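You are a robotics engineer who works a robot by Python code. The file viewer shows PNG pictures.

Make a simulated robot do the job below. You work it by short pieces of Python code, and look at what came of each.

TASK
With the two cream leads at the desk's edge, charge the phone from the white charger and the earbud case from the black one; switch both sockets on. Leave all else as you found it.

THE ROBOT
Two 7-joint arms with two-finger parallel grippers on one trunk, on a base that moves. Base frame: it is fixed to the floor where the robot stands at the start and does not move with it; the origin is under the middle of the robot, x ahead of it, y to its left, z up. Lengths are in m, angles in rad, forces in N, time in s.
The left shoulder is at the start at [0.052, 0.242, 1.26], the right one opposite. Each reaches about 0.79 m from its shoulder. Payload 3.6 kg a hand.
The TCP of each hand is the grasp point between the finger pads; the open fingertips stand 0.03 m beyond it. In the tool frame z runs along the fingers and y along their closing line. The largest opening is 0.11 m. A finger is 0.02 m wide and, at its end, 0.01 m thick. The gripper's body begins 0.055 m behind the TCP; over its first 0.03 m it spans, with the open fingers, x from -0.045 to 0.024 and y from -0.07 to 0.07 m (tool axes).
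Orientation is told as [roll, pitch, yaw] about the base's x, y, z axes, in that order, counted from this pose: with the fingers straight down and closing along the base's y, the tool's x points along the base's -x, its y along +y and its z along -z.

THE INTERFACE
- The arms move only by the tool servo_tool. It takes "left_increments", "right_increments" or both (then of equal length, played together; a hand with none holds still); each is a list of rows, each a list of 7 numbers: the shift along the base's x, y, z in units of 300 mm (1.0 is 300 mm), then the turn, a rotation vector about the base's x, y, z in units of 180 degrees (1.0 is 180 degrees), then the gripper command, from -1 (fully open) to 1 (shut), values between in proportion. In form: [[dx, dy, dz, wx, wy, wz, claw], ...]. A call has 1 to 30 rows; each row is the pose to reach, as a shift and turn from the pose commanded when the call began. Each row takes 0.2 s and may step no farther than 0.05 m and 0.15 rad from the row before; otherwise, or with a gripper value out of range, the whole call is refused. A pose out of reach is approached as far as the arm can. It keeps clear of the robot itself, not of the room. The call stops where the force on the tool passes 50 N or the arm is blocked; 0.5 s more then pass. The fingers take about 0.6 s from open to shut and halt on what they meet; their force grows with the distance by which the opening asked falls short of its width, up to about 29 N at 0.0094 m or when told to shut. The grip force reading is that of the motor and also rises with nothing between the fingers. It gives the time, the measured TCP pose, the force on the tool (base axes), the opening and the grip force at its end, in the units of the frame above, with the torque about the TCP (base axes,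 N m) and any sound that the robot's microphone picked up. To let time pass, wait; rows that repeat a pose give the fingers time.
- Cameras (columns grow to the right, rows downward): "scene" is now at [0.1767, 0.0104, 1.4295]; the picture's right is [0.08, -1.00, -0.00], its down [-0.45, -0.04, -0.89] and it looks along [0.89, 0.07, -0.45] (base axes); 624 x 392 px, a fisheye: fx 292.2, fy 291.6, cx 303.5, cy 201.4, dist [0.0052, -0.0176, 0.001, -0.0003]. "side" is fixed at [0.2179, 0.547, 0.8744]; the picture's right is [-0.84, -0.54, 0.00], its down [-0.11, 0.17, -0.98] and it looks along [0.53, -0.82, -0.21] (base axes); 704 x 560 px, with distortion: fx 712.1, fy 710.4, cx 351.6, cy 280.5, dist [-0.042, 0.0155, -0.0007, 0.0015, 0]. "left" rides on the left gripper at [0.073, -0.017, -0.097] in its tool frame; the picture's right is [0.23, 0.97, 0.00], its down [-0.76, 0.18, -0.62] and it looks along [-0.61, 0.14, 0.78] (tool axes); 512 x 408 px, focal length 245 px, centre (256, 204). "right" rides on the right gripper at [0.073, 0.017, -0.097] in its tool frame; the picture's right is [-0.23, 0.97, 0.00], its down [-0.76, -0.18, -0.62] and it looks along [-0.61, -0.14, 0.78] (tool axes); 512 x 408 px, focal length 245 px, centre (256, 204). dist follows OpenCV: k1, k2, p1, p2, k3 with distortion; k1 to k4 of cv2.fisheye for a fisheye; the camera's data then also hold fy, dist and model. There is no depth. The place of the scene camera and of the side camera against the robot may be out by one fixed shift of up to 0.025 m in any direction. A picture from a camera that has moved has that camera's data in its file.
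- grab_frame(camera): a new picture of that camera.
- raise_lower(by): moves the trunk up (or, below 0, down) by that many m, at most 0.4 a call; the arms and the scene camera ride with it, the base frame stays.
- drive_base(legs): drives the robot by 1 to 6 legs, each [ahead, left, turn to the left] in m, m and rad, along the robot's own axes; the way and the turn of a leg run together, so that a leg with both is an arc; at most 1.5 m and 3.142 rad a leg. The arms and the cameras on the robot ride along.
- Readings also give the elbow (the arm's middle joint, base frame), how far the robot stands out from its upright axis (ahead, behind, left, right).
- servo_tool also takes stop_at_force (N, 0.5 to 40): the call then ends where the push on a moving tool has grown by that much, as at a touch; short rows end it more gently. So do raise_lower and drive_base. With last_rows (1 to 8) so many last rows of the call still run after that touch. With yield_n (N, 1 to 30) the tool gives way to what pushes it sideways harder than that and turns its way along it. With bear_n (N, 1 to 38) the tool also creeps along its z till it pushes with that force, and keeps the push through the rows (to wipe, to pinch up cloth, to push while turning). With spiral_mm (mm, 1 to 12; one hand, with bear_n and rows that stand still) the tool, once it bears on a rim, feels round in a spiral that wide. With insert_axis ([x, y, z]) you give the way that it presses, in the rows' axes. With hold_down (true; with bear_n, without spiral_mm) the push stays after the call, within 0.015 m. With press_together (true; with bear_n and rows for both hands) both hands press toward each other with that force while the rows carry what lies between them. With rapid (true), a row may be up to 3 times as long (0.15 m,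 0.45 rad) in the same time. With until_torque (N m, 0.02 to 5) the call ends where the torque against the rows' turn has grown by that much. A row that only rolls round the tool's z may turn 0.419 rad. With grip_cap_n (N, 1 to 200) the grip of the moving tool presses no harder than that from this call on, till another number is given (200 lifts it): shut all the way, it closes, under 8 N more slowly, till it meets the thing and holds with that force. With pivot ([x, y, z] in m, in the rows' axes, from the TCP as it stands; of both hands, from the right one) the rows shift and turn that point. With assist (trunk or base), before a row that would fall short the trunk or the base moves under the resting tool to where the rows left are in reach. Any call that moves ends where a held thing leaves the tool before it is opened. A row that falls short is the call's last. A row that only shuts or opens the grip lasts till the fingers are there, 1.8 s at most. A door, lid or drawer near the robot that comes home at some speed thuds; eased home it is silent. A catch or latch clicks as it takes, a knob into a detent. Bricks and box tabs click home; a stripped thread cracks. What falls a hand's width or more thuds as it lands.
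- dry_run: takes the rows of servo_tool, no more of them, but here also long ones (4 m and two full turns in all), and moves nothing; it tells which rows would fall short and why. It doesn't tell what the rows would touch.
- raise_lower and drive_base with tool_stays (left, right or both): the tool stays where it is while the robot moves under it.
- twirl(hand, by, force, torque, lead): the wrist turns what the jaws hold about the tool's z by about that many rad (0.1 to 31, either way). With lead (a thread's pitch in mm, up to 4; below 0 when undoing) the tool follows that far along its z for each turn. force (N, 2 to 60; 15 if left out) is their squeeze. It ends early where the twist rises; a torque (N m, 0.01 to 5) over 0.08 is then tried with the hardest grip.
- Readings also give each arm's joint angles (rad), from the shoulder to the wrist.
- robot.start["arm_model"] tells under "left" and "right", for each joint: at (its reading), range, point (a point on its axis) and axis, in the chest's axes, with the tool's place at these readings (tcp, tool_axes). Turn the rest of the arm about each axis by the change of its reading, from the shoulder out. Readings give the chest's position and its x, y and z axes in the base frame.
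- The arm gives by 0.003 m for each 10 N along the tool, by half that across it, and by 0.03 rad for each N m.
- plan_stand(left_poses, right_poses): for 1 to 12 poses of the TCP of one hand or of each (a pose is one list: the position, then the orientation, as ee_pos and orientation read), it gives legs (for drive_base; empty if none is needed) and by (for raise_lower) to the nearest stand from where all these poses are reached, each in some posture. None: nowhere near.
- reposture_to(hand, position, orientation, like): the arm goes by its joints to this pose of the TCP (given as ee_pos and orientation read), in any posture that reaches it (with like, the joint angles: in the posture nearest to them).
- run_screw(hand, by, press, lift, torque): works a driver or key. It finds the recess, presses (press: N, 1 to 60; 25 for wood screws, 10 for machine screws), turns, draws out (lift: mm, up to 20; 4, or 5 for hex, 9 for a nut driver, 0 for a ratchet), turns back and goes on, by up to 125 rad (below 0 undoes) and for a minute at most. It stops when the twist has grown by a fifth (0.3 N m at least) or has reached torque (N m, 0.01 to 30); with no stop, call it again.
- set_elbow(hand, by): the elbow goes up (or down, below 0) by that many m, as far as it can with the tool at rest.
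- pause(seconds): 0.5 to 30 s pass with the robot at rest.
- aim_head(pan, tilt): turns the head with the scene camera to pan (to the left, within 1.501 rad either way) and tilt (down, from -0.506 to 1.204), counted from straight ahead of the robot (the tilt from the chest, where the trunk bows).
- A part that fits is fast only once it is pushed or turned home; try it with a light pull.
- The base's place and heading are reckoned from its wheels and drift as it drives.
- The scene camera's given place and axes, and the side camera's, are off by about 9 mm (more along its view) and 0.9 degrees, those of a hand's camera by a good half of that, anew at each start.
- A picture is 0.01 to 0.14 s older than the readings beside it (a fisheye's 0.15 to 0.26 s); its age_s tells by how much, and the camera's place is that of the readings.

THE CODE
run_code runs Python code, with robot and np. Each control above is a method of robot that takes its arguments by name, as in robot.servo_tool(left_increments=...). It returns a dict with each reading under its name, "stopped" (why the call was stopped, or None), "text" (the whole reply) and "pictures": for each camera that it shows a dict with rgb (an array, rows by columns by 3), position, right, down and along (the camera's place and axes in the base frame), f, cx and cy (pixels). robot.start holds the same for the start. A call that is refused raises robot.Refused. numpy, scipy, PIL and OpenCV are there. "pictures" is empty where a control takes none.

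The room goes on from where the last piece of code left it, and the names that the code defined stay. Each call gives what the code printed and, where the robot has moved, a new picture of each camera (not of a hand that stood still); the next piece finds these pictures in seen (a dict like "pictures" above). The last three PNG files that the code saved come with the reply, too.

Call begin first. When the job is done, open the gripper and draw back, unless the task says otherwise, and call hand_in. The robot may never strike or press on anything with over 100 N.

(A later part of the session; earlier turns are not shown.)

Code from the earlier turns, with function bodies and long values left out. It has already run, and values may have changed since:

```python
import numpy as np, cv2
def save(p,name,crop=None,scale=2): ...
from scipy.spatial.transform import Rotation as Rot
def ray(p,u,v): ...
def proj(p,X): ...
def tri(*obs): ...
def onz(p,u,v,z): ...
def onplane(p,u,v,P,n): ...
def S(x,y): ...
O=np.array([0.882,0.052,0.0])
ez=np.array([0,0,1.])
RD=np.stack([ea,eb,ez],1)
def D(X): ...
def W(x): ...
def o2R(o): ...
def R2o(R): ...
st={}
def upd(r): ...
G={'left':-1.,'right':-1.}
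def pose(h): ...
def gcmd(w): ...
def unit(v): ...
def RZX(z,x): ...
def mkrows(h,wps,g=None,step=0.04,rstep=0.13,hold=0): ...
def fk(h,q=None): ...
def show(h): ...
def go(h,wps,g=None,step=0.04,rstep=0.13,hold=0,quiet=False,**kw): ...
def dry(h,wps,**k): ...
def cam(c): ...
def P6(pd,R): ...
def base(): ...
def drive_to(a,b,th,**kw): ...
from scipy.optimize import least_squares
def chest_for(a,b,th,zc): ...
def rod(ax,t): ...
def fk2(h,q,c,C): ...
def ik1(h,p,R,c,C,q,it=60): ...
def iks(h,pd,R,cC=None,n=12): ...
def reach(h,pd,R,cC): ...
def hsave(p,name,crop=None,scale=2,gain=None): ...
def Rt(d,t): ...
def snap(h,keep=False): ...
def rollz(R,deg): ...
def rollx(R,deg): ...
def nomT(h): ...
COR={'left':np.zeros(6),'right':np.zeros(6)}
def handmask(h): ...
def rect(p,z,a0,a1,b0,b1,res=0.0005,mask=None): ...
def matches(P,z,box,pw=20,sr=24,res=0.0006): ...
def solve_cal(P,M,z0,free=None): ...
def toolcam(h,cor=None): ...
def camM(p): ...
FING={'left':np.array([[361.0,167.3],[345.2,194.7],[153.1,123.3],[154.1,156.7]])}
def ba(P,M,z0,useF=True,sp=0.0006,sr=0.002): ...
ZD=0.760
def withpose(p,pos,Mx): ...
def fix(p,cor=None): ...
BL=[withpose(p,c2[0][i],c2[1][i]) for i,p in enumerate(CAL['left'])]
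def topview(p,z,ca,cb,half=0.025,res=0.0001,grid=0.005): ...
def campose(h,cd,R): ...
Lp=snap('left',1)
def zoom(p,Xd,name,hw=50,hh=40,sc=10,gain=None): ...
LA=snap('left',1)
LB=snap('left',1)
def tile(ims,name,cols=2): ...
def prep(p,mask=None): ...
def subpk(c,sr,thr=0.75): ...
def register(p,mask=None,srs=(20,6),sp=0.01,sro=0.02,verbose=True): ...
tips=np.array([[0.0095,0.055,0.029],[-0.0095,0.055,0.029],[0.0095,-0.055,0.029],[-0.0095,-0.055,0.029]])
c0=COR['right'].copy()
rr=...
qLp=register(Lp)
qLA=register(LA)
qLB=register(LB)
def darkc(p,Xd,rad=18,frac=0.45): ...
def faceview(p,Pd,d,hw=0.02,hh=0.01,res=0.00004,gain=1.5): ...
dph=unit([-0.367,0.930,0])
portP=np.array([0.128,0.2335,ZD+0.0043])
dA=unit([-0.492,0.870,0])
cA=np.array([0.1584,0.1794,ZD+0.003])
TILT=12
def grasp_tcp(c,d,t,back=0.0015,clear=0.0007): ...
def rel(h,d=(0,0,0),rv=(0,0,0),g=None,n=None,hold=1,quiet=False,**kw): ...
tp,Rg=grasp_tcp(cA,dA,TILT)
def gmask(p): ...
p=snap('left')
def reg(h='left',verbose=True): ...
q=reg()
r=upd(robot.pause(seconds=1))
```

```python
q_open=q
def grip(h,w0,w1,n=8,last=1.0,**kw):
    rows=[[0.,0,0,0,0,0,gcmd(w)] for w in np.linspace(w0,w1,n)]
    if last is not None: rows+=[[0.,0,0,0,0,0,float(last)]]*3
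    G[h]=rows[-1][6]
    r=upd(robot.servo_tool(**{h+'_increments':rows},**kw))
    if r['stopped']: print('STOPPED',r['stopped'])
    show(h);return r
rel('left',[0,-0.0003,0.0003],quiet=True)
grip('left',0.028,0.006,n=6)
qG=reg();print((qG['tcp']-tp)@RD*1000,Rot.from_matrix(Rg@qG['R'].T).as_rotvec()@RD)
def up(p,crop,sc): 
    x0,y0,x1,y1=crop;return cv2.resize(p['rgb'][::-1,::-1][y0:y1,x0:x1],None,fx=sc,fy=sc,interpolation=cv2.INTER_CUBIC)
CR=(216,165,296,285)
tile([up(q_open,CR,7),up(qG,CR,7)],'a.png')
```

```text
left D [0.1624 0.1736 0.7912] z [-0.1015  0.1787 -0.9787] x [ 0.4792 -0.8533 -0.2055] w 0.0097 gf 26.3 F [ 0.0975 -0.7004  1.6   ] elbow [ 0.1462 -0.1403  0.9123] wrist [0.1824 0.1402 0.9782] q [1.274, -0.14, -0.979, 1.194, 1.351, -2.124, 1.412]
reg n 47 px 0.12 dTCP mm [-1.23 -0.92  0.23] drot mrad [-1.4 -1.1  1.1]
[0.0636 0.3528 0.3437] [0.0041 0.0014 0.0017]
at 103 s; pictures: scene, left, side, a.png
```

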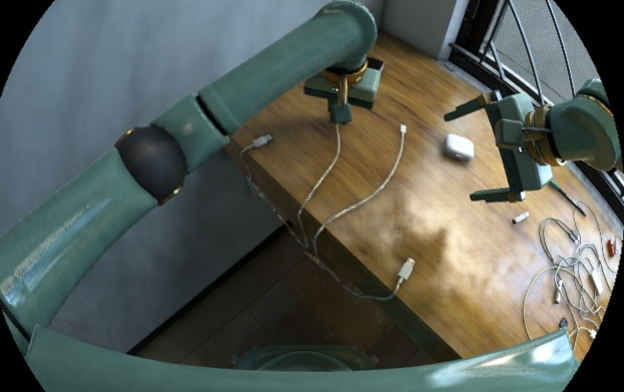

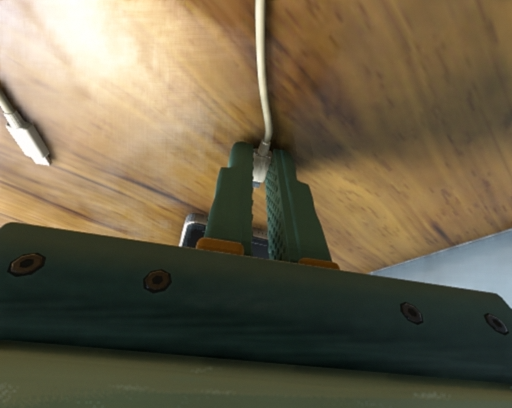

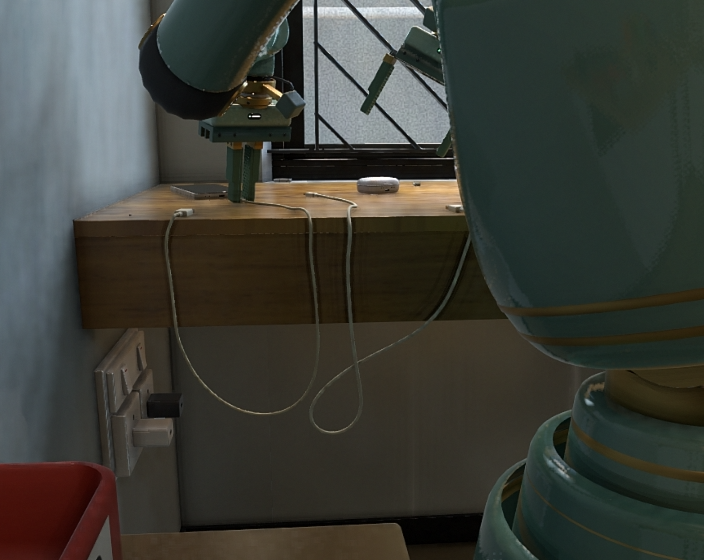

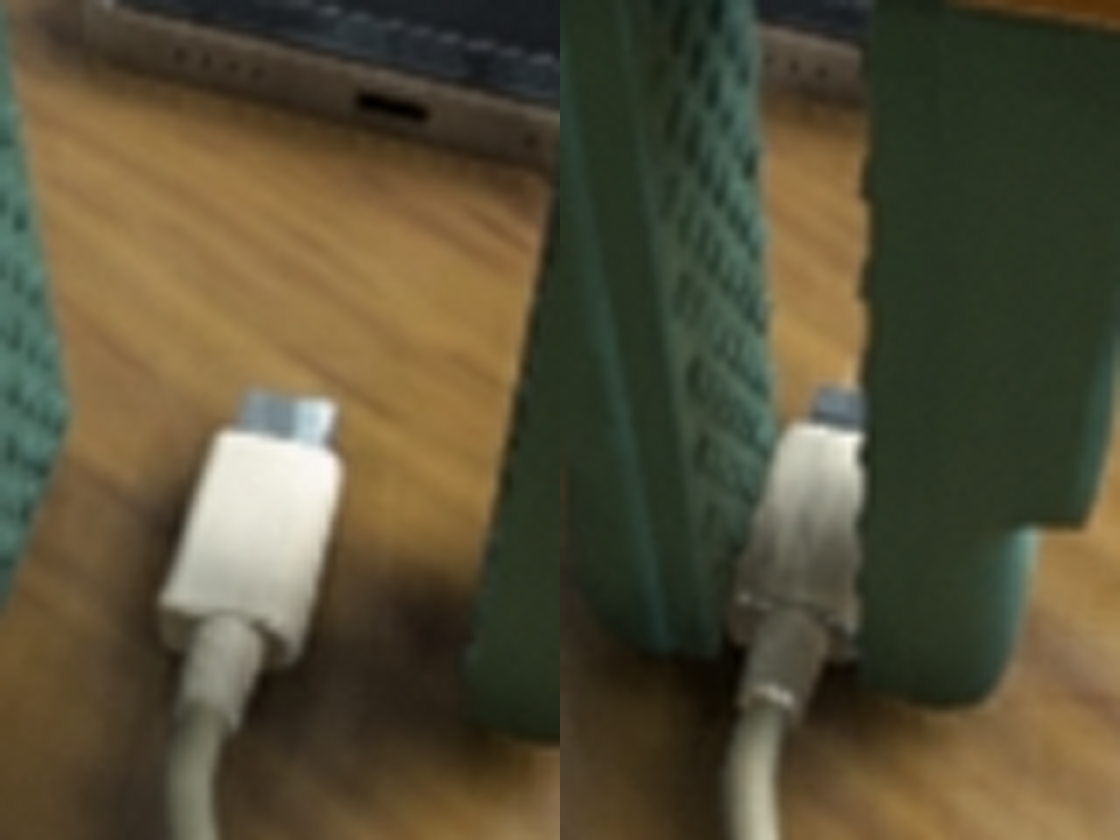

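```python
tipA_w=W([*(cA+dA*0.0163)[:2],ZD+0.003]);TIP=qG['R'].T@(tipA_w-qG['tcp']);print('tip in tool',TIP)
Rins=Rt(dph,TILT)
def tcp_for(tipd,R,TIP): return W(tipd)-R@TIP
pre=portP-dph*0.035+[0,0,0.035]
rel('left',[0,0,0.01],quiet=True)
go('left',[(tcp_for(pre,Rins,TIP),Rins)],step=0.01,hold=1)
rt=np.cross(dph,[0,0,1]);dv=unit(-rt*1+(-dph)*0.0)
R=Rt(dv,58);tpr=campose('right',pre-dv*0.175+[0,0,0.015],R);print(D(tpr))
dry('right',[(W([0.33,0.22,0.87]),Rt(dv,40)),(tpr,R)])
```

```text
tip in tool [-0.0173  0.0002  0.0332]
left D [0.149  0.1804 0.8266] z [-0.0708  0.192  -0.9788] x [ 0.361  -0.9099 -0.2045] w 0.0097 gf 25.9 F [-0.3191  0.2412 -0.1   ] elbow [ 0.1397 -0.1335  0.933 ] wrist [0.1623 0.144  1.0136] q [1.346, -0.138, -0.929, 1.169, 1.44, -2.171, 1.272]
[0.1909 0.2338 0.8268]
right hand would fall short: row 15, 16, 17, 18, 19, 20, 21 (row 15: joint 3, 7 at its end (1 is at the shoulder); short by 0.006 m and 0.175 rad; another posture of the arm reaches the last pose; with assist the robot looks for a place from which the rows are in reach)
at 105 s; pictures: scene, left, side
```

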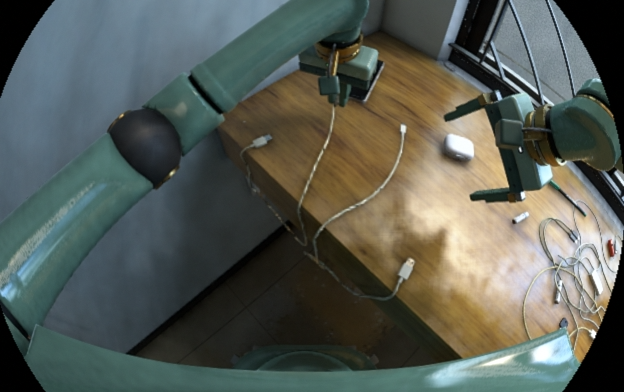

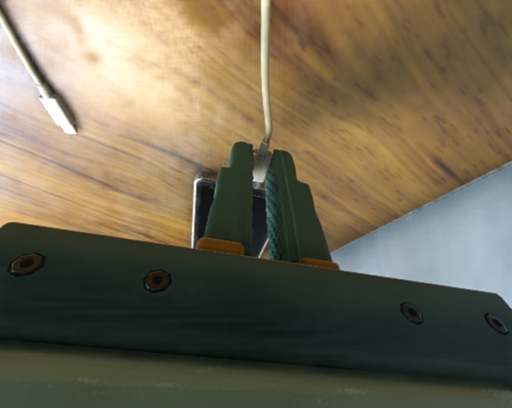

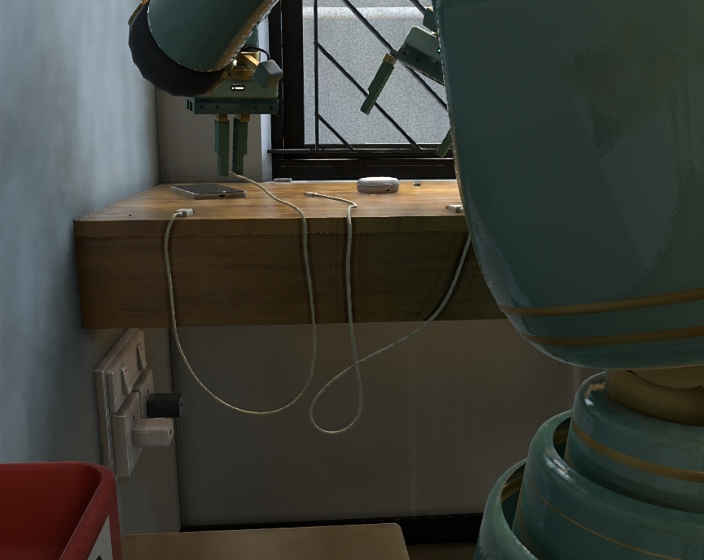

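```python
show('right')
for dv in ([-1,0.0,0],[-1,0.25,0],[-1,-0.2,0]):
    dv=unit(dv);R=Rt(dv,55);tpr=campose('right',pre-unit(-rt)*0.18+[0,0,0.02],R);print(D(tpr))
    dry('right',[(W([0.33,0.24,0.87]),Rt(dv,35)),(tpr,R)])
    for q_,e,w,m,k in iks('right',D(tpr),R,n=5): print('  ',q_.round(2),e,round(m,2))
```

```text
right D [0.3946 0.1968 0.8755] z [-0.4851  0.0693 -0.8717] x [-0.2956 -0.9512  0.0889] w 0.1099 gf 0.1 F [ 0.1968 -0.9007  0.5   ] elbow [0.7636 0.2645 1.0703] wrist [0.4875 0.1849 1.0421] q [2.033, 1.377, -1.871, 2.512, -2.272, 1.223, -1.103]
[0.1914 0.2792 0.8257]
every row is in reach
   [ 1.97  0.82 -2.18  1.78 -2.65  0.22 -2.09] [0.5981 0.298  1.0776] 0.22
   [ 0.78  0.52 -0.42  1.78  1.27 -1.25  0.11] [0.6068 0.1985 0.8348] 0.73
   [ 0.69  0.22 -0.11  1.78 -2.83  1.56  2.2 ] [0.558  0.1361 0.7974] 0.03
[0.1978 0.3072 0.8257]
every row is in reach
   [ 1.87  0.86 -2.02  1.81 -2.83  0.51 -2.  ] [0.6098 0.2989 1.0563] 0.03
   [ 1.15  0.85 -1.06  1.82  0.95 -0.86  0.73] [0.6383 0.269  0.9308] 0.7
   [ 0.76 -0.37  0.42  1.82  0.77 -1.8  -0.3 ] [0.436  0.0204 0.816 ] 0.03
   [ 0.97  0.76 -0.81  1.82  0.99 -0.98  0.6 ] [0.6347 0.2485 0.8937] 0.7
[0.1913 0.256  0.8257]
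right hand would fall short: row 15, 16, 17, 18, 19 (row 15: joint 3, 7 at its end (1 is at the shoulder); short by 0.004 m and 0.105 rad; another posture of the arm reaches the last pose; with assist the robot looks for a place from which the rows are in reach)
   [ 2.09  0.74 -2.35  1.75 -2.45 -0.05 -2.17] [0.5792 0.2938 1.103 ] 0.21
   [ 2.12  0.72 -2.41  1.75 -2.   -0.08 -2.57] [0.5738 0.2919 1.1105] 0.16
   [ 2.07  0.76 -2.32  1.75 -0.01  0.04  1.61] [0.583  0.2949 1.0978] 0.25
at 105 s; pictures: scene, side
```

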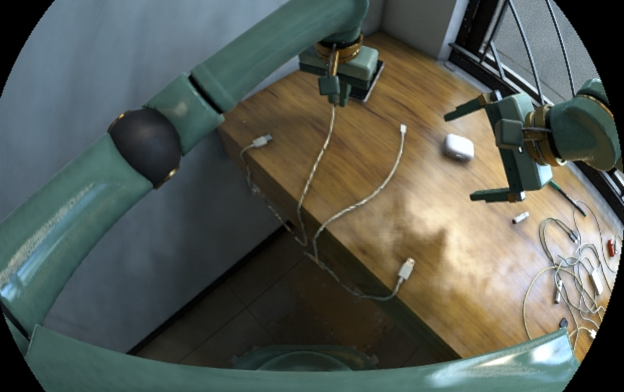

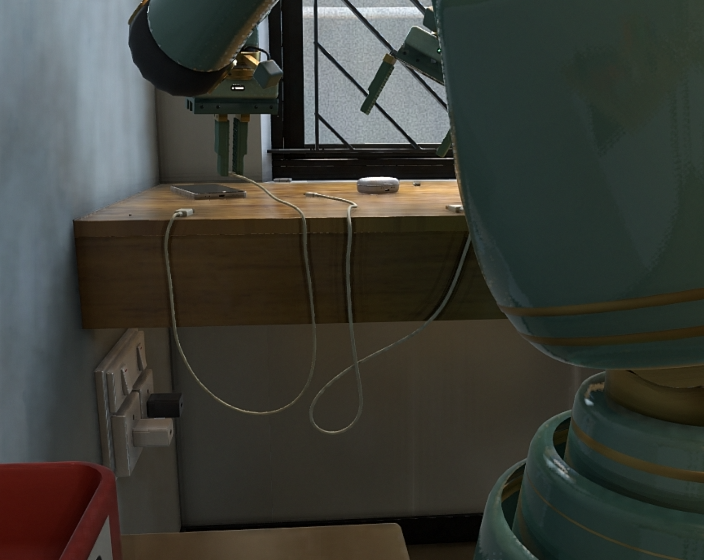

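```python
dv=unit([-1,0,0]);R=Rt(dv,55)
go('right',[(W([0.33,0.24,0.87]),Rt(dv,35)),(W([0.215,0.29,0.835]),R)],g=1.0,hold=2)
qR=reg('right');qL=reg('left')
tip_now=D(qL['tcp']+qL['R']@TIP);print(tip_now)
tile([faceview(qR,tip_now,-rt,hw=0.035,hh=0.015,res=0.00007,gain=1.2)],'a.png',1)
tile([up(qG,CR,7),up(qL,CR,7)],'b.png')
```

```text
right D [0.2163 0.2902 0.8343] z [-0.8186 -0.0049 -0.5743] x [ 0.5743 -0.0001 -0.8186] w 0.0001 gf 22.1 F [-1.0585  0.4238  0.    ] elbow [0.6418 0.2938 1.0499] wrist [0.3724 0.2926 0.9431] q [1.836, 0.965, -1.951, 1.82, -2.161, 0.302, -2.745]
reg n 26 px 0.11 dTCP mm [-0.32 -0.13  0.15] drot mrad [1.4 0.7 2.2]
reg n 55 px 0.1 dTCP mm [-0.62 -0.88  0.15] drot mrad [ 0.4 -2.4  0.7]
[0.1395 0.2014 0.7987]
at 109 s; pictures: scene, right, side, a.png, b.png
```

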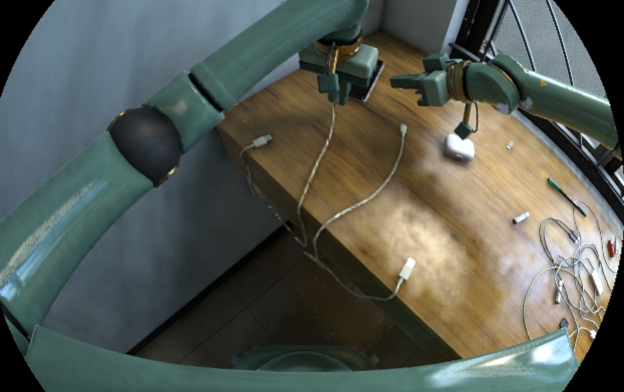

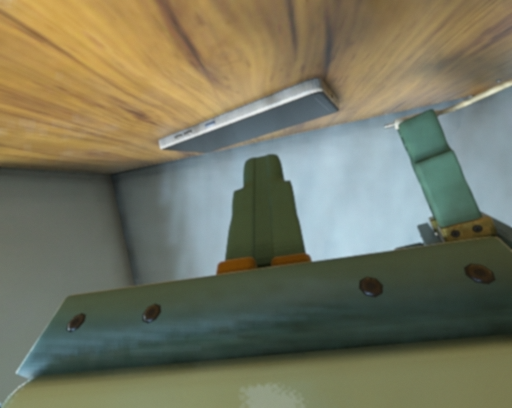

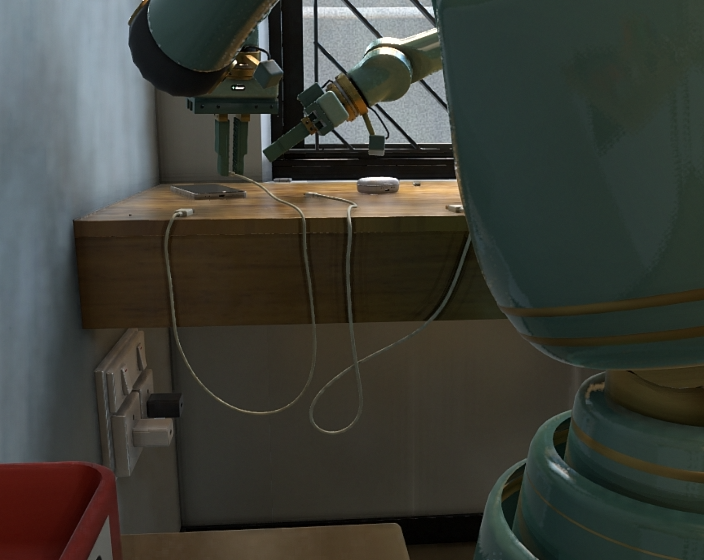

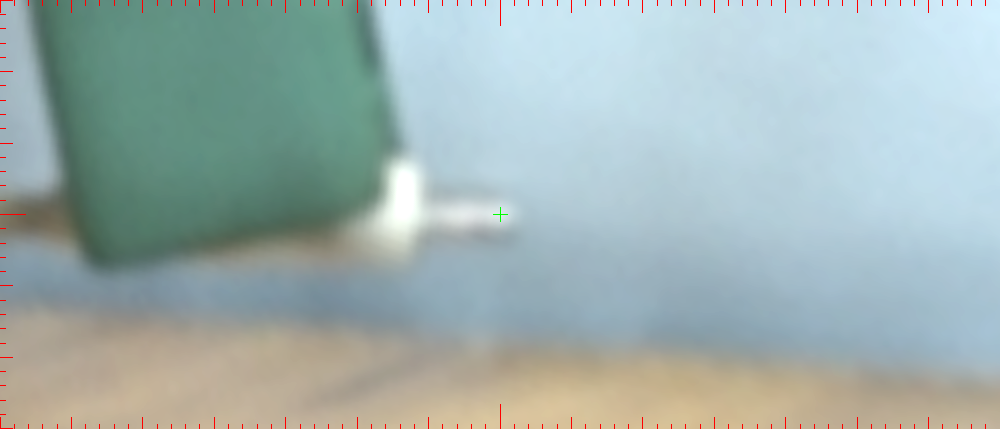

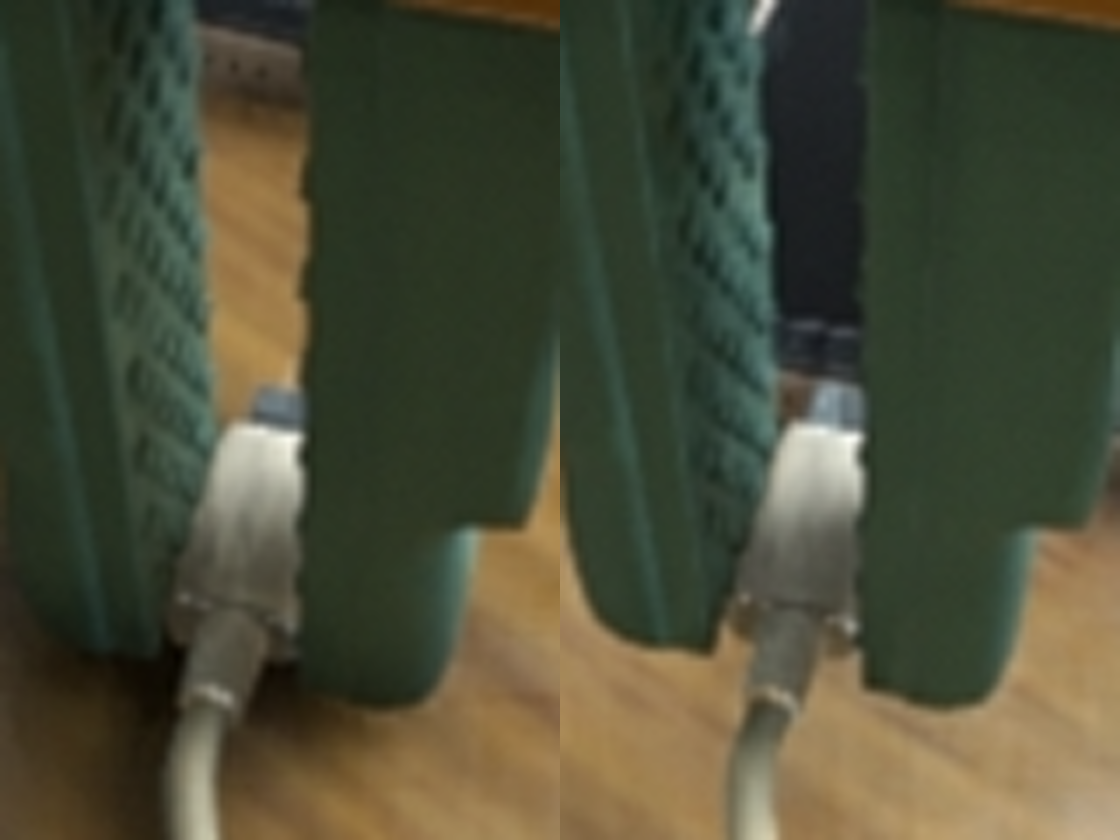

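```python
TIP=TIP+qL['R'].T@(RD@dph)*0.0005
hp=portP+dph*0.13;Rh=Rt([-1,0.05],42)
tph=W([hp[0],hp[1],ZD+0.0085])-Rh@np.array([0.0095,0,0.0295]);print(D(tph))
dry('right',[(W([0.2,0.35,0.84]),Rh),(tph+[0,0,0.03],Rh),(tph+[0,0,0.006],Rh)])
go('right',[(W([0.2,0.35,0.84]),Rh),(tph+[0,0,0.03],Rh)],hold=1,step=0.025)
```

```text
[0.0929 0.3538 0.7968]
right hand would fall short: row 2, 3, 4, 5, 6 (row 2: joint 7 at its end (1 is at the shoulder); short by 0.027 m and 0.105 rad; another posture of the arm reaches the last pose; with assist the robot looks for a place from which the rows are in reach)
right D [0.2069 0.3271 0.8363] z [-0.7396  0.0237 -0.6727] x [ 0.6722 -0.0243 -0.74  ] w 0.0001 gf 22.9 F [-0.5603 -0.078   0.9   ] elbow [0.5923 0.2935 1.1185] wrist [0.3481 0.3218 0.9655] q [2.157, 0.775, -2.367, 1.669, -1.552, 0.183, -3.033]
at 110 s; pictures: scene, right, side
```

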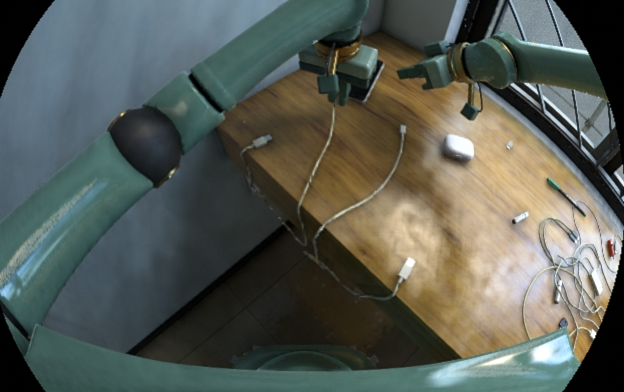

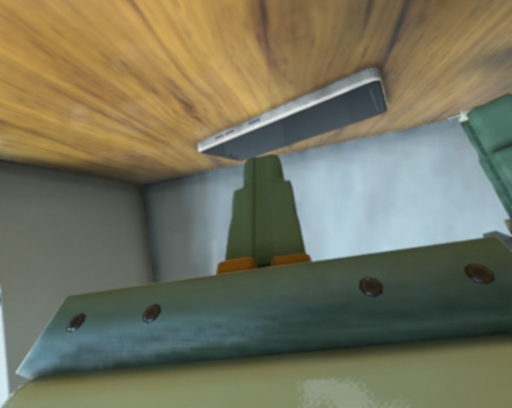

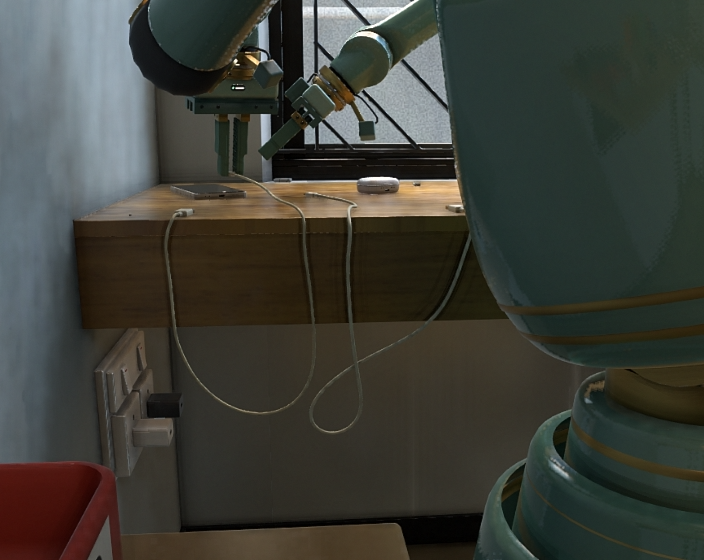

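```python
def sgo(h,wps,g=None,step=0.04,rstep=0.13,**kw):
    d=robot.dry_run(**{h+'_increments':mkrows(h,wps,g,step,rstep)})
    if 'every row is in reach' not in d['text']: raise RuntimeError(d['text'])
    return go(h,wps,g,step,rstep,**kw)
zz=Rh[:,2]@RD
Rn=RZX(zz,[0,-1,0]);Rh2=RZX(zz,[-1,0,0.3])
sgo('right',[(W([0.26,0.34,0.86]),None),(None,Rn),(None,Rh2)])
tph=W([hp[0],hp[1],ZD+0.0085])-Rh2@np.array([-0.0095,0,0.0295]);print(D(tph))
sgo('right',[(W([0.2,0.355,0.84]),Rh2),(tph+[0,0,0.03],Rh2)],hold=1,step=0.025)
```

```text
Traceback (most recent call last):
  File "code40", line 8, in <module>
    sgo('right',[(W([0.26,0.34,0.86]),None),(None,Rn),(None,Rh2)])
    ~~~^^^^^^^^^^^^^^^^^^^^^^^^^^^^^^^^^^^^^^^^^^^^^^^^^^^^^^^^^^^
  File "code40", line 4, in sgo
    if 'every row is in reach' not in d['text']: raise RuntimeError(d['text'])
                                                 ^^^^^^^^^^^^^^^^^^^^^^^^^^^^^
RuntimeError: right hand would fall short: row 1, 2, 3 (row 1: joint 7 at its end (1 is at the shoulder); short by 0.018 m and 0.0 rad; another posture of the arm reaches the last pose; with assist the robot looks for a place from which the rows are in reach)
at 110 s; pictures: scene, side
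```

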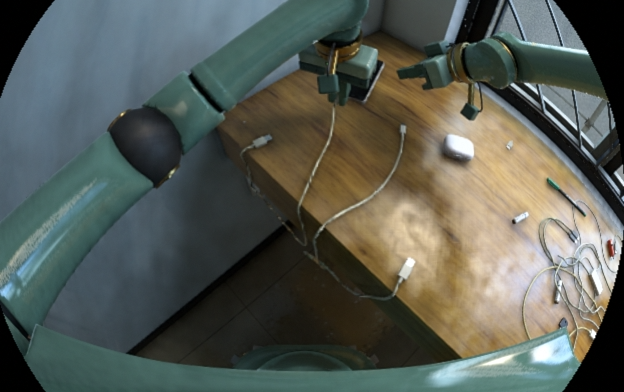

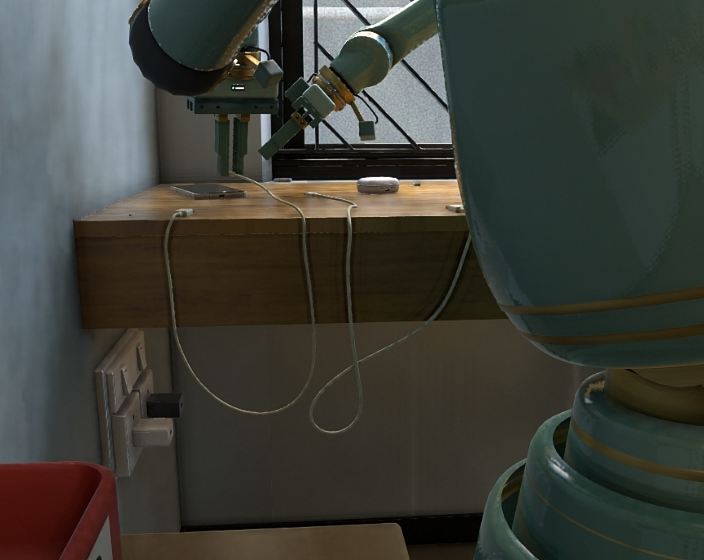

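```python
sgo('right',[(W([0.21,0.327,0.84]),RZX(zz,[0.6,-0.4,-0.6])),(W([0.26,0.34,0.86]),RZX(zz,[0.3,-0.8,-0.3])),(None,Rn),(None,Rh2)])
tph=W([hp[0],hp[1],ZD+0.0085])-Rh2@np.array([-0.0095,0,0.0295]);print(D(tph))
sgo('right',[(W([0.2,0.355,0.84]),Rh2),(tph+[0,0,0.03],Rh2)],hold=1,step=0.025)
```

```text
right D [0.2596 0.3358 0.8629] z [-0.6686  0.0276 -0.7431] x [-0.7436 -0.0182  0.6684] w 0.0001 gf 22.5 F [-0.7375  0.6827  1.1   ] elbow [0.6616 0.2953 1.0907] wrist [0.3862 0.3305 1.0039] q [2.051, 1.025, -2.037, 1.78, -1.714, 0.618, -0.166]
[0.0929 0.3533 0.7968]
right D [0.0922 0.356  0.8243] z [-0.6707  0.0366 -0.7409] x [-0.7417 -0.0159  0.6706] w 0.0001 gf 23.3 F [-0.4592  0.2217 -0.8   ] elbow [0.4856 0.2634 1.043 ] wrist [0.2216 0.3475 0.9674] q [1.798, 0.459, -1.864, 1.023, -1.428, 0.648, -0.48]
at 118 s; pictures: scene, right, side
```

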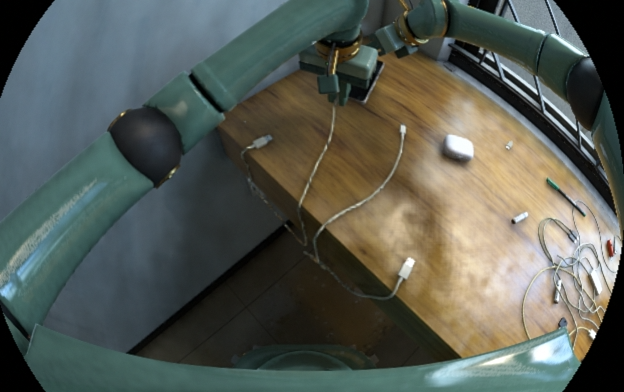

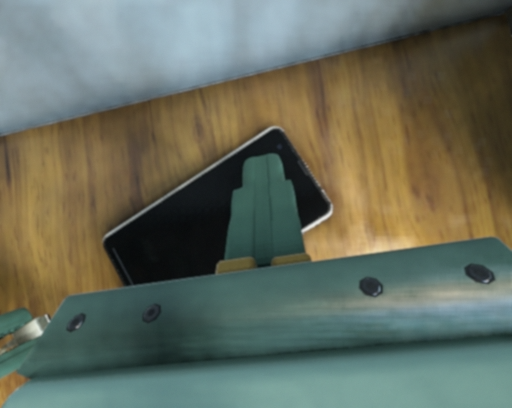

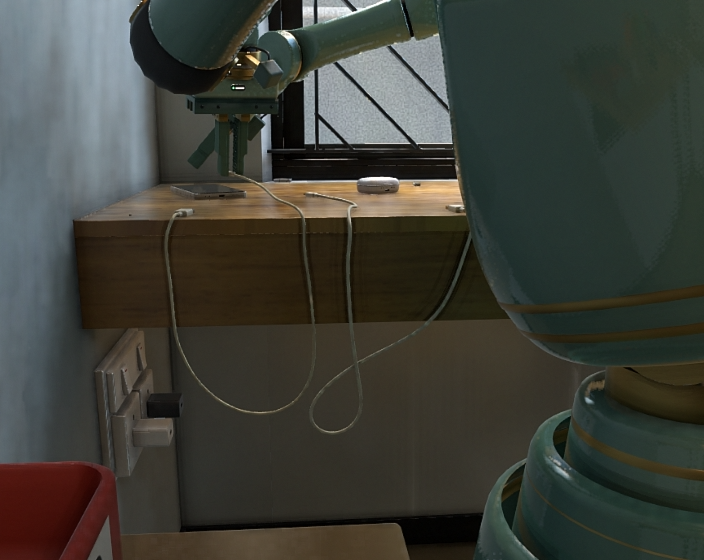

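```python
rel('right',[0.001,-0.004,-0.02],quiet=True)
rel('right',[0,0,-0.014],n=14,hold=0,stop_at_force=2.5)
r=rel('right',[0,0,0],n=6,hold=0,bear_n=14,insert_axis=[0,0,-1],hold_down=True);print(r['text'][-600:])
```

```text
STOPPED stopped in row 10 (right hand): the force on the tool changed by as much as was asked; the commanded pose now lies on the row's line, as far along as the tool got
right D [0.0935 0.3508 0.7995] z [-0.6699  0.0376 -0.7415] x [-0.7423 -0.016   0.6698] w 0.0001 gf 22.9 F [ 0.8014  0.3971 -0.5   ] elbow [0.4861 0.2624 1.0317] wrist [0.2221 0.344  0.9404] q [1.745, 0.445, -1.861, 1.0, -1.431, 0.604, -0.478]
right D [0.0936 0.3505 0.7992] z [-0.6761  0.0394 -0.7358] x [-0.7368 -0.0225  0.6758] w 0.0001 gf 22.4 F [ 1.3191 -0.2447 13.1   ] elbow [0.485  0.2621 1.0282] wrist [0.2218 0.3423 0.9401] q [1.74, 0.445, -1.857, 1.0, -1.435, 0.592, -0.475]
-0.17, 11.97]
right_still pressing with: 14
right_wrist_torque: [0.11, -0.12, -0.01]
right_width: 0.0001
right_finger_force: 22.4
right_joint angles: [1.74, 0.445, -1.857, 1.0, -1.435, 0.592, -0.475]
right_elbow: [0.653, -0.4495, 1.0282]
right joints allow a turn about the tool's z of: [4.014, -2.443]
trunk travel left (down, up): [-0.185, 0.578]
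robot x, y, heading: [0.2753, -0.0574, -0.097]
stands out: [0.781, 0.317, 0.302, 0.424]
chest position: [0.3786, -0.0691, 1.0727]
chest axes: [[0.9587, -0.0946, -0.2682], [0.0982, 0.9952, -0.0001], [0.2669, -0.0262, 0.9634]]
head pan, tilt: [0.0, 1.1]
at 123 s; pictures: scene, right, side
```

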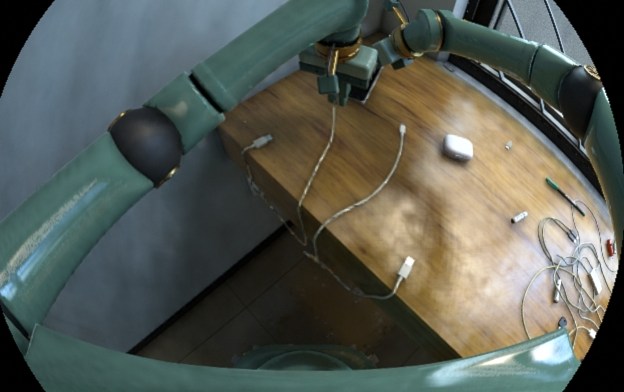

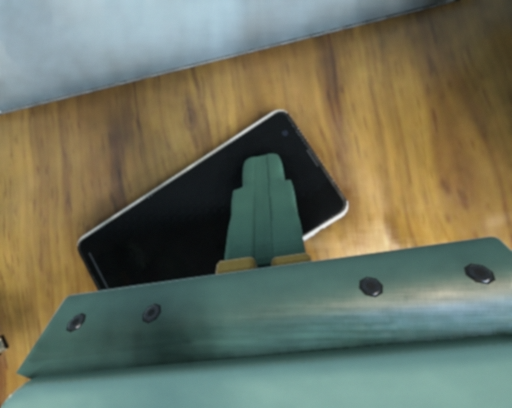

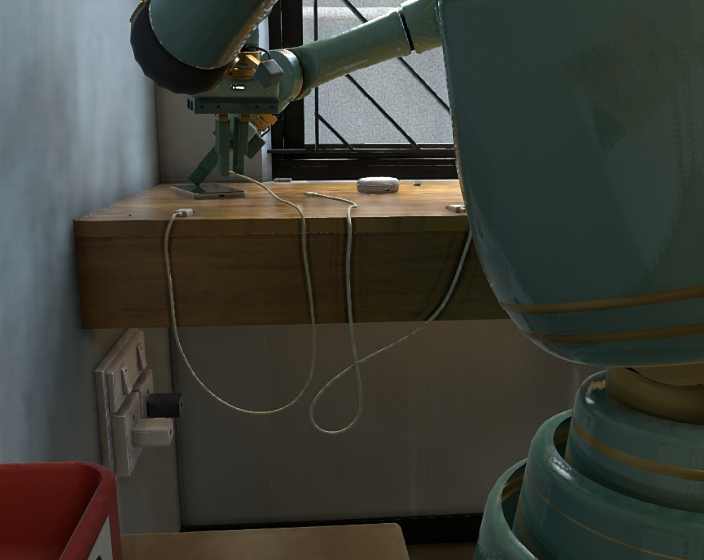

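```python
def tiperr(q,tipd,R,TIP):
    e=np.array(tipd)-D(q['tcp']+q['R']@TIP);rv=Rot.from_matrix(R@q['R'].T).as_rotvec()@RD
    return e,rv
def servo_tip(h,tipd,R,TIP,n=3,tol=0.00025,**kw):
    for i in range(n+1):
        q=reg(h,False);e,rv=tiperr(q,tipd,R,TIP);print('err mm',(e*1000).round(2),'mrad',(rv*1000).round(1),'F',np.array(st[h+'_wrist_force'])@RD)
        if i==n or (np.linalg.norm(e)<tol and np.linalg.norm(rv)<0.012): return q
        rv=rv if np.linalg.norm(rv)>0.008 else rv*0
        d=e-np.cross(rv,(q['R']@TIP)@RD)
        rel(h,d,rv,hold=2,quiet=True,n=max(2,int(np.linalg.norm(d)/0.006)+1),**kw)
q=servo_tip('left',portP-dph*0.012+[0,0,0.005],Rins,TIP,n=1)
q=servo_tip('left',portP-dph*0.006,Rins,TIP)
tile([up(q,CR,7),faceview(q,portP,dph,hw=0.014,hh=0.021,res=0.00005,gain=2)],'a.png')
```

```text
err mm [ -7.42  21.47 -29.56] mrad [-1.7  3.7 -2.7] F [ 0.4379 -0.5816  0.    ]
err mm [ 0.22 -0.64  0.6 ] mrad [-0.3  4.6 -1.7] F [ 0.9379 -0.5834 -0.2   ]
err mm [-1.94  4.95 -4.4 ] mrad [-1.1  4.7 -1.4] F [ 0.9379 -0.5834 -0.2   ]
err mm [-0.75 -0.67 -0.4 ] mrad [-2.5  2.8 -2.5] F [ 0.9184 -0.4433 -0.6   ]
err mm [ 0.37  0.34 -0.09] mrad [-2.6  4.5 -1.3] F [0.461  0.2783 0.6   ]
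err mm [ 0.21  0.75 -0.29] mrad [-1.1  4.7 -2.3] F [-0.5     0.0018 -0.7   ]
at 128 s; pictures: scene, left, side, a.png
```

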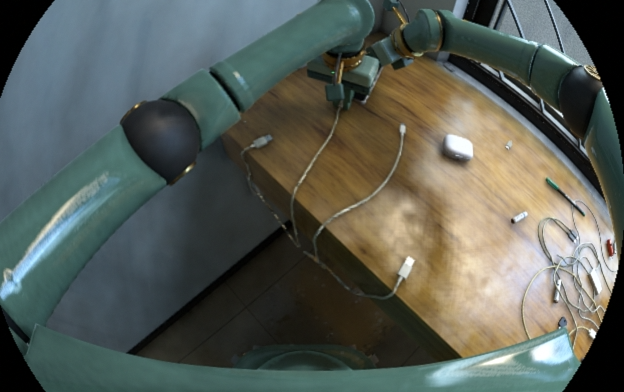

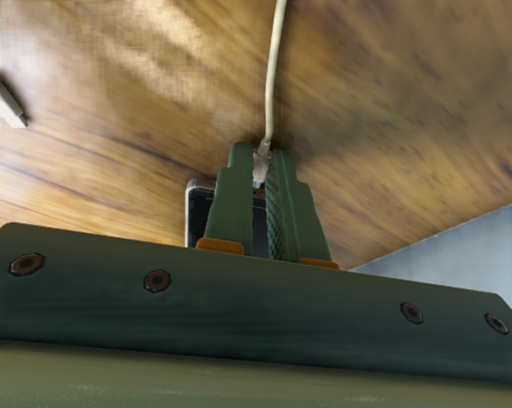

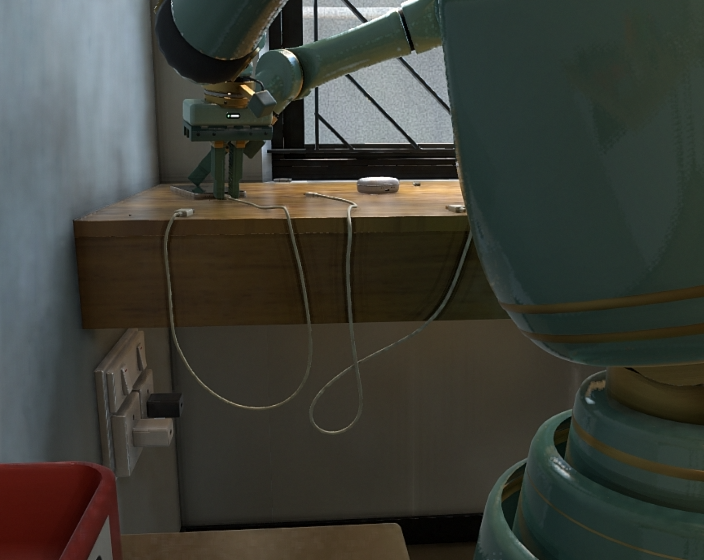

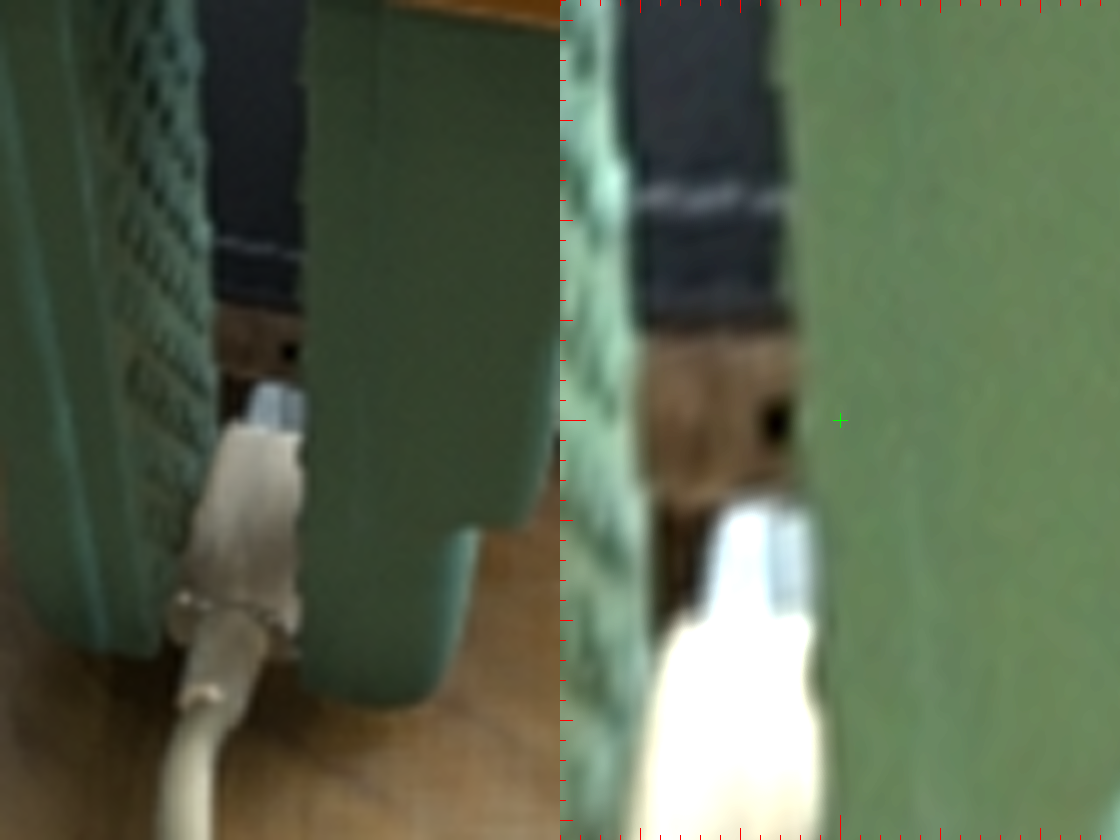

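```python
q=servo_tip('left',portP-dph*0.0018,Rins,TIP,n=4,tol=0.0003)
tile([up(q,CR,7),faceview(q,portP,dph,hw=0.014,hh=0.021,res=0.00005,gain=2)],'a.png')
```

```text
err mm [-1.29  4.67 -0.33] mrad [-1.3  5.5 -2.1] F [-0.5     0.0018 -0.7   ]
err mm [-0.01  0.04 -0.43] mrad [-2.2  3.7 -2.3] F [ 0.4592 -0.2217  1.7   ]
err mm [ 0.15 -0.11 -0.38] mrad [-4.1  3.2 -2.2] F [ 0.6347 -1.4823  2.4   ]
err mm [ 0.14 -0.11 -0.42] mrad [-4.1  3.1 -1.8] F [ 0.7588 -0.3227  1.4   ]
err mm [ 0.36 -0.31 -0.37] mrad [-5.6  3.6 -1. ] F [ 1.2729 -1.9646  3.7   ]
at 132 s; pictures: scene, left, side, a.png
```

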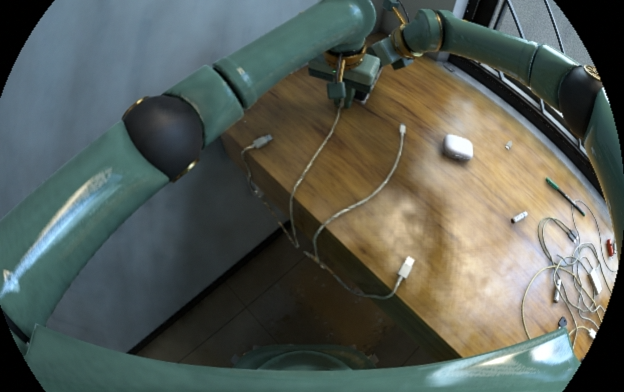

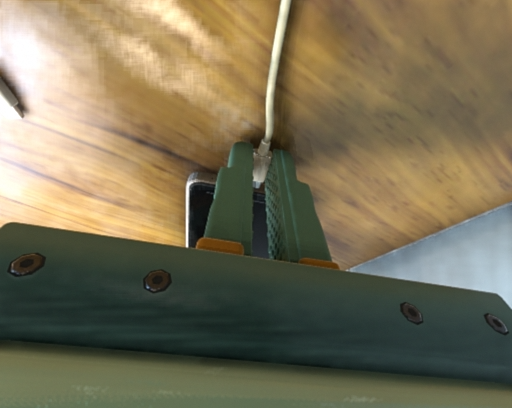

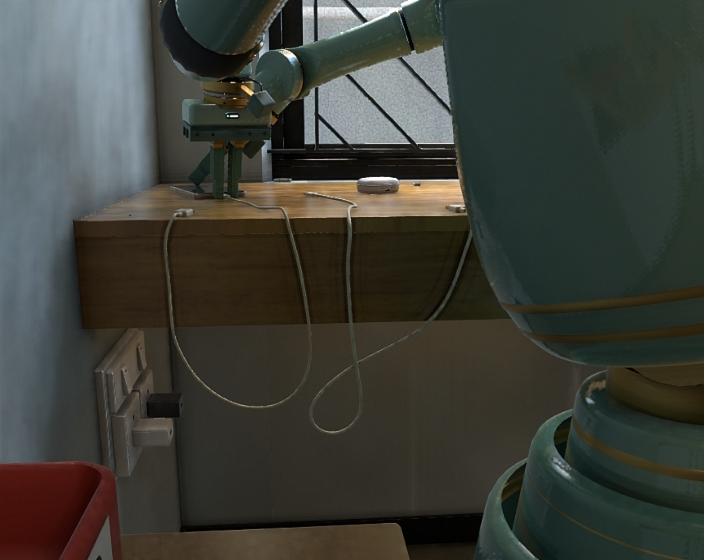

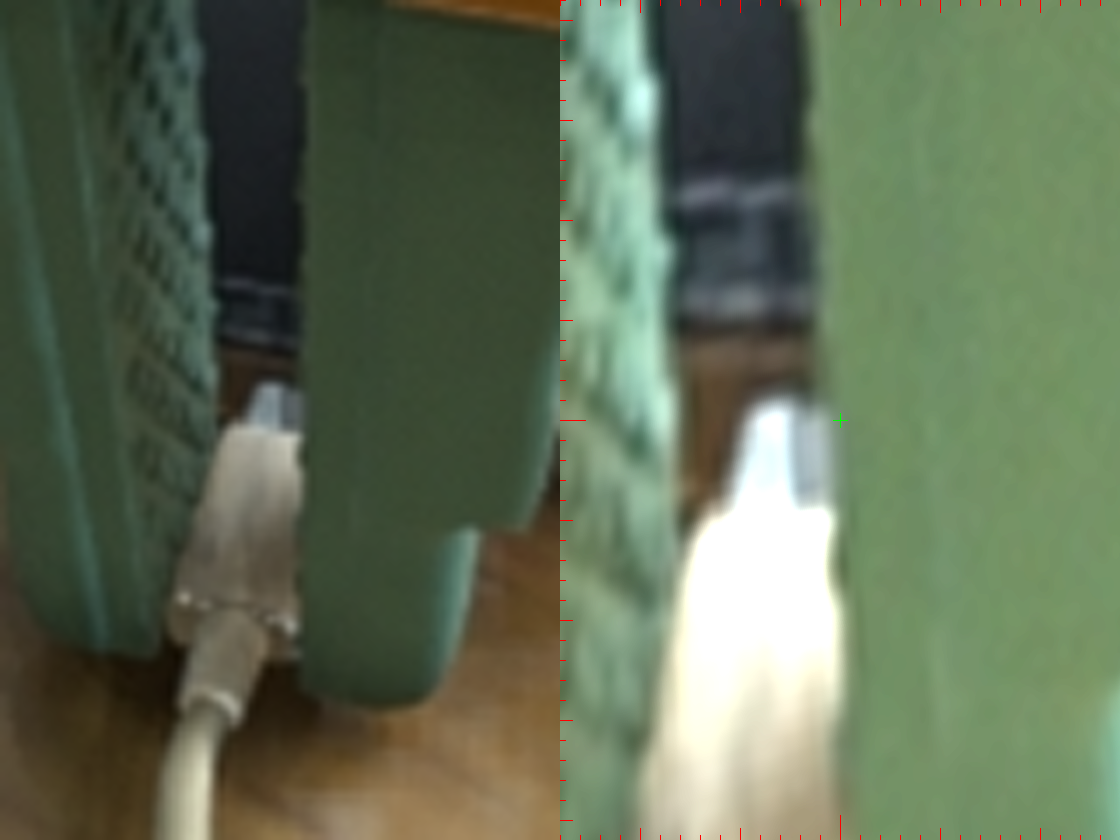

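```python
def F(h,t=0.6):
    r=upd(robot.pause(seconds=t));return np.array(r[h+'_wrist_force'])@RD
def rep(h,port,d,TIP):
    f=F(h);q=reg(h,False);e=D(q['tcp']+q['R']@TIP)-port;rt=np.cross(d,[0,0,1])
    print('tip fwd,right,up mm',(np.array([e@d,e@rt,e[2]])*1000).round(2),'F',np.array([f@d,f@rt,f[2]]).round(1),'w',st[h+'_width']);return q
q=rep('left',portP,dph,TIP)
rel('left',[0,0,0.001],quiet=True);q=rep('left',portP,dph,TIP)
for i in range(3):
    rel('left',dph*0.001,n=2,quiet=True);q=rep('left',portP,dph,TIP)
tile([up(q,CR,7),faceview(q,portP,dph,hw=0.014,hh=0.021,res=0.00005,gain=2)],'a.png')
```

```text
tip fwd,right,up mm [-1.34 -0.11  0.38] F [-1.3  0.1  3.5] w 0.0097
tip fwd,right,up mm [-1.35  0.54  0.4 ] F [-1.1 -0.8  1.4] w 0.0097
tip fwd,right,up mm [-0.77  0.6   0.49] F [-2.1  0.8  2.5] w 0.0097
tip fwd,right,up mm [-0.45  0.44  0.43] F [-6.5  1.   2.1] w 0.0097
tip fwd,right,up mm [ 0.56 -0.03  0.48] F [-4.7 -0.1  2.4] w 0.0097
at 138 s; pictures: scene, side, a.png
```

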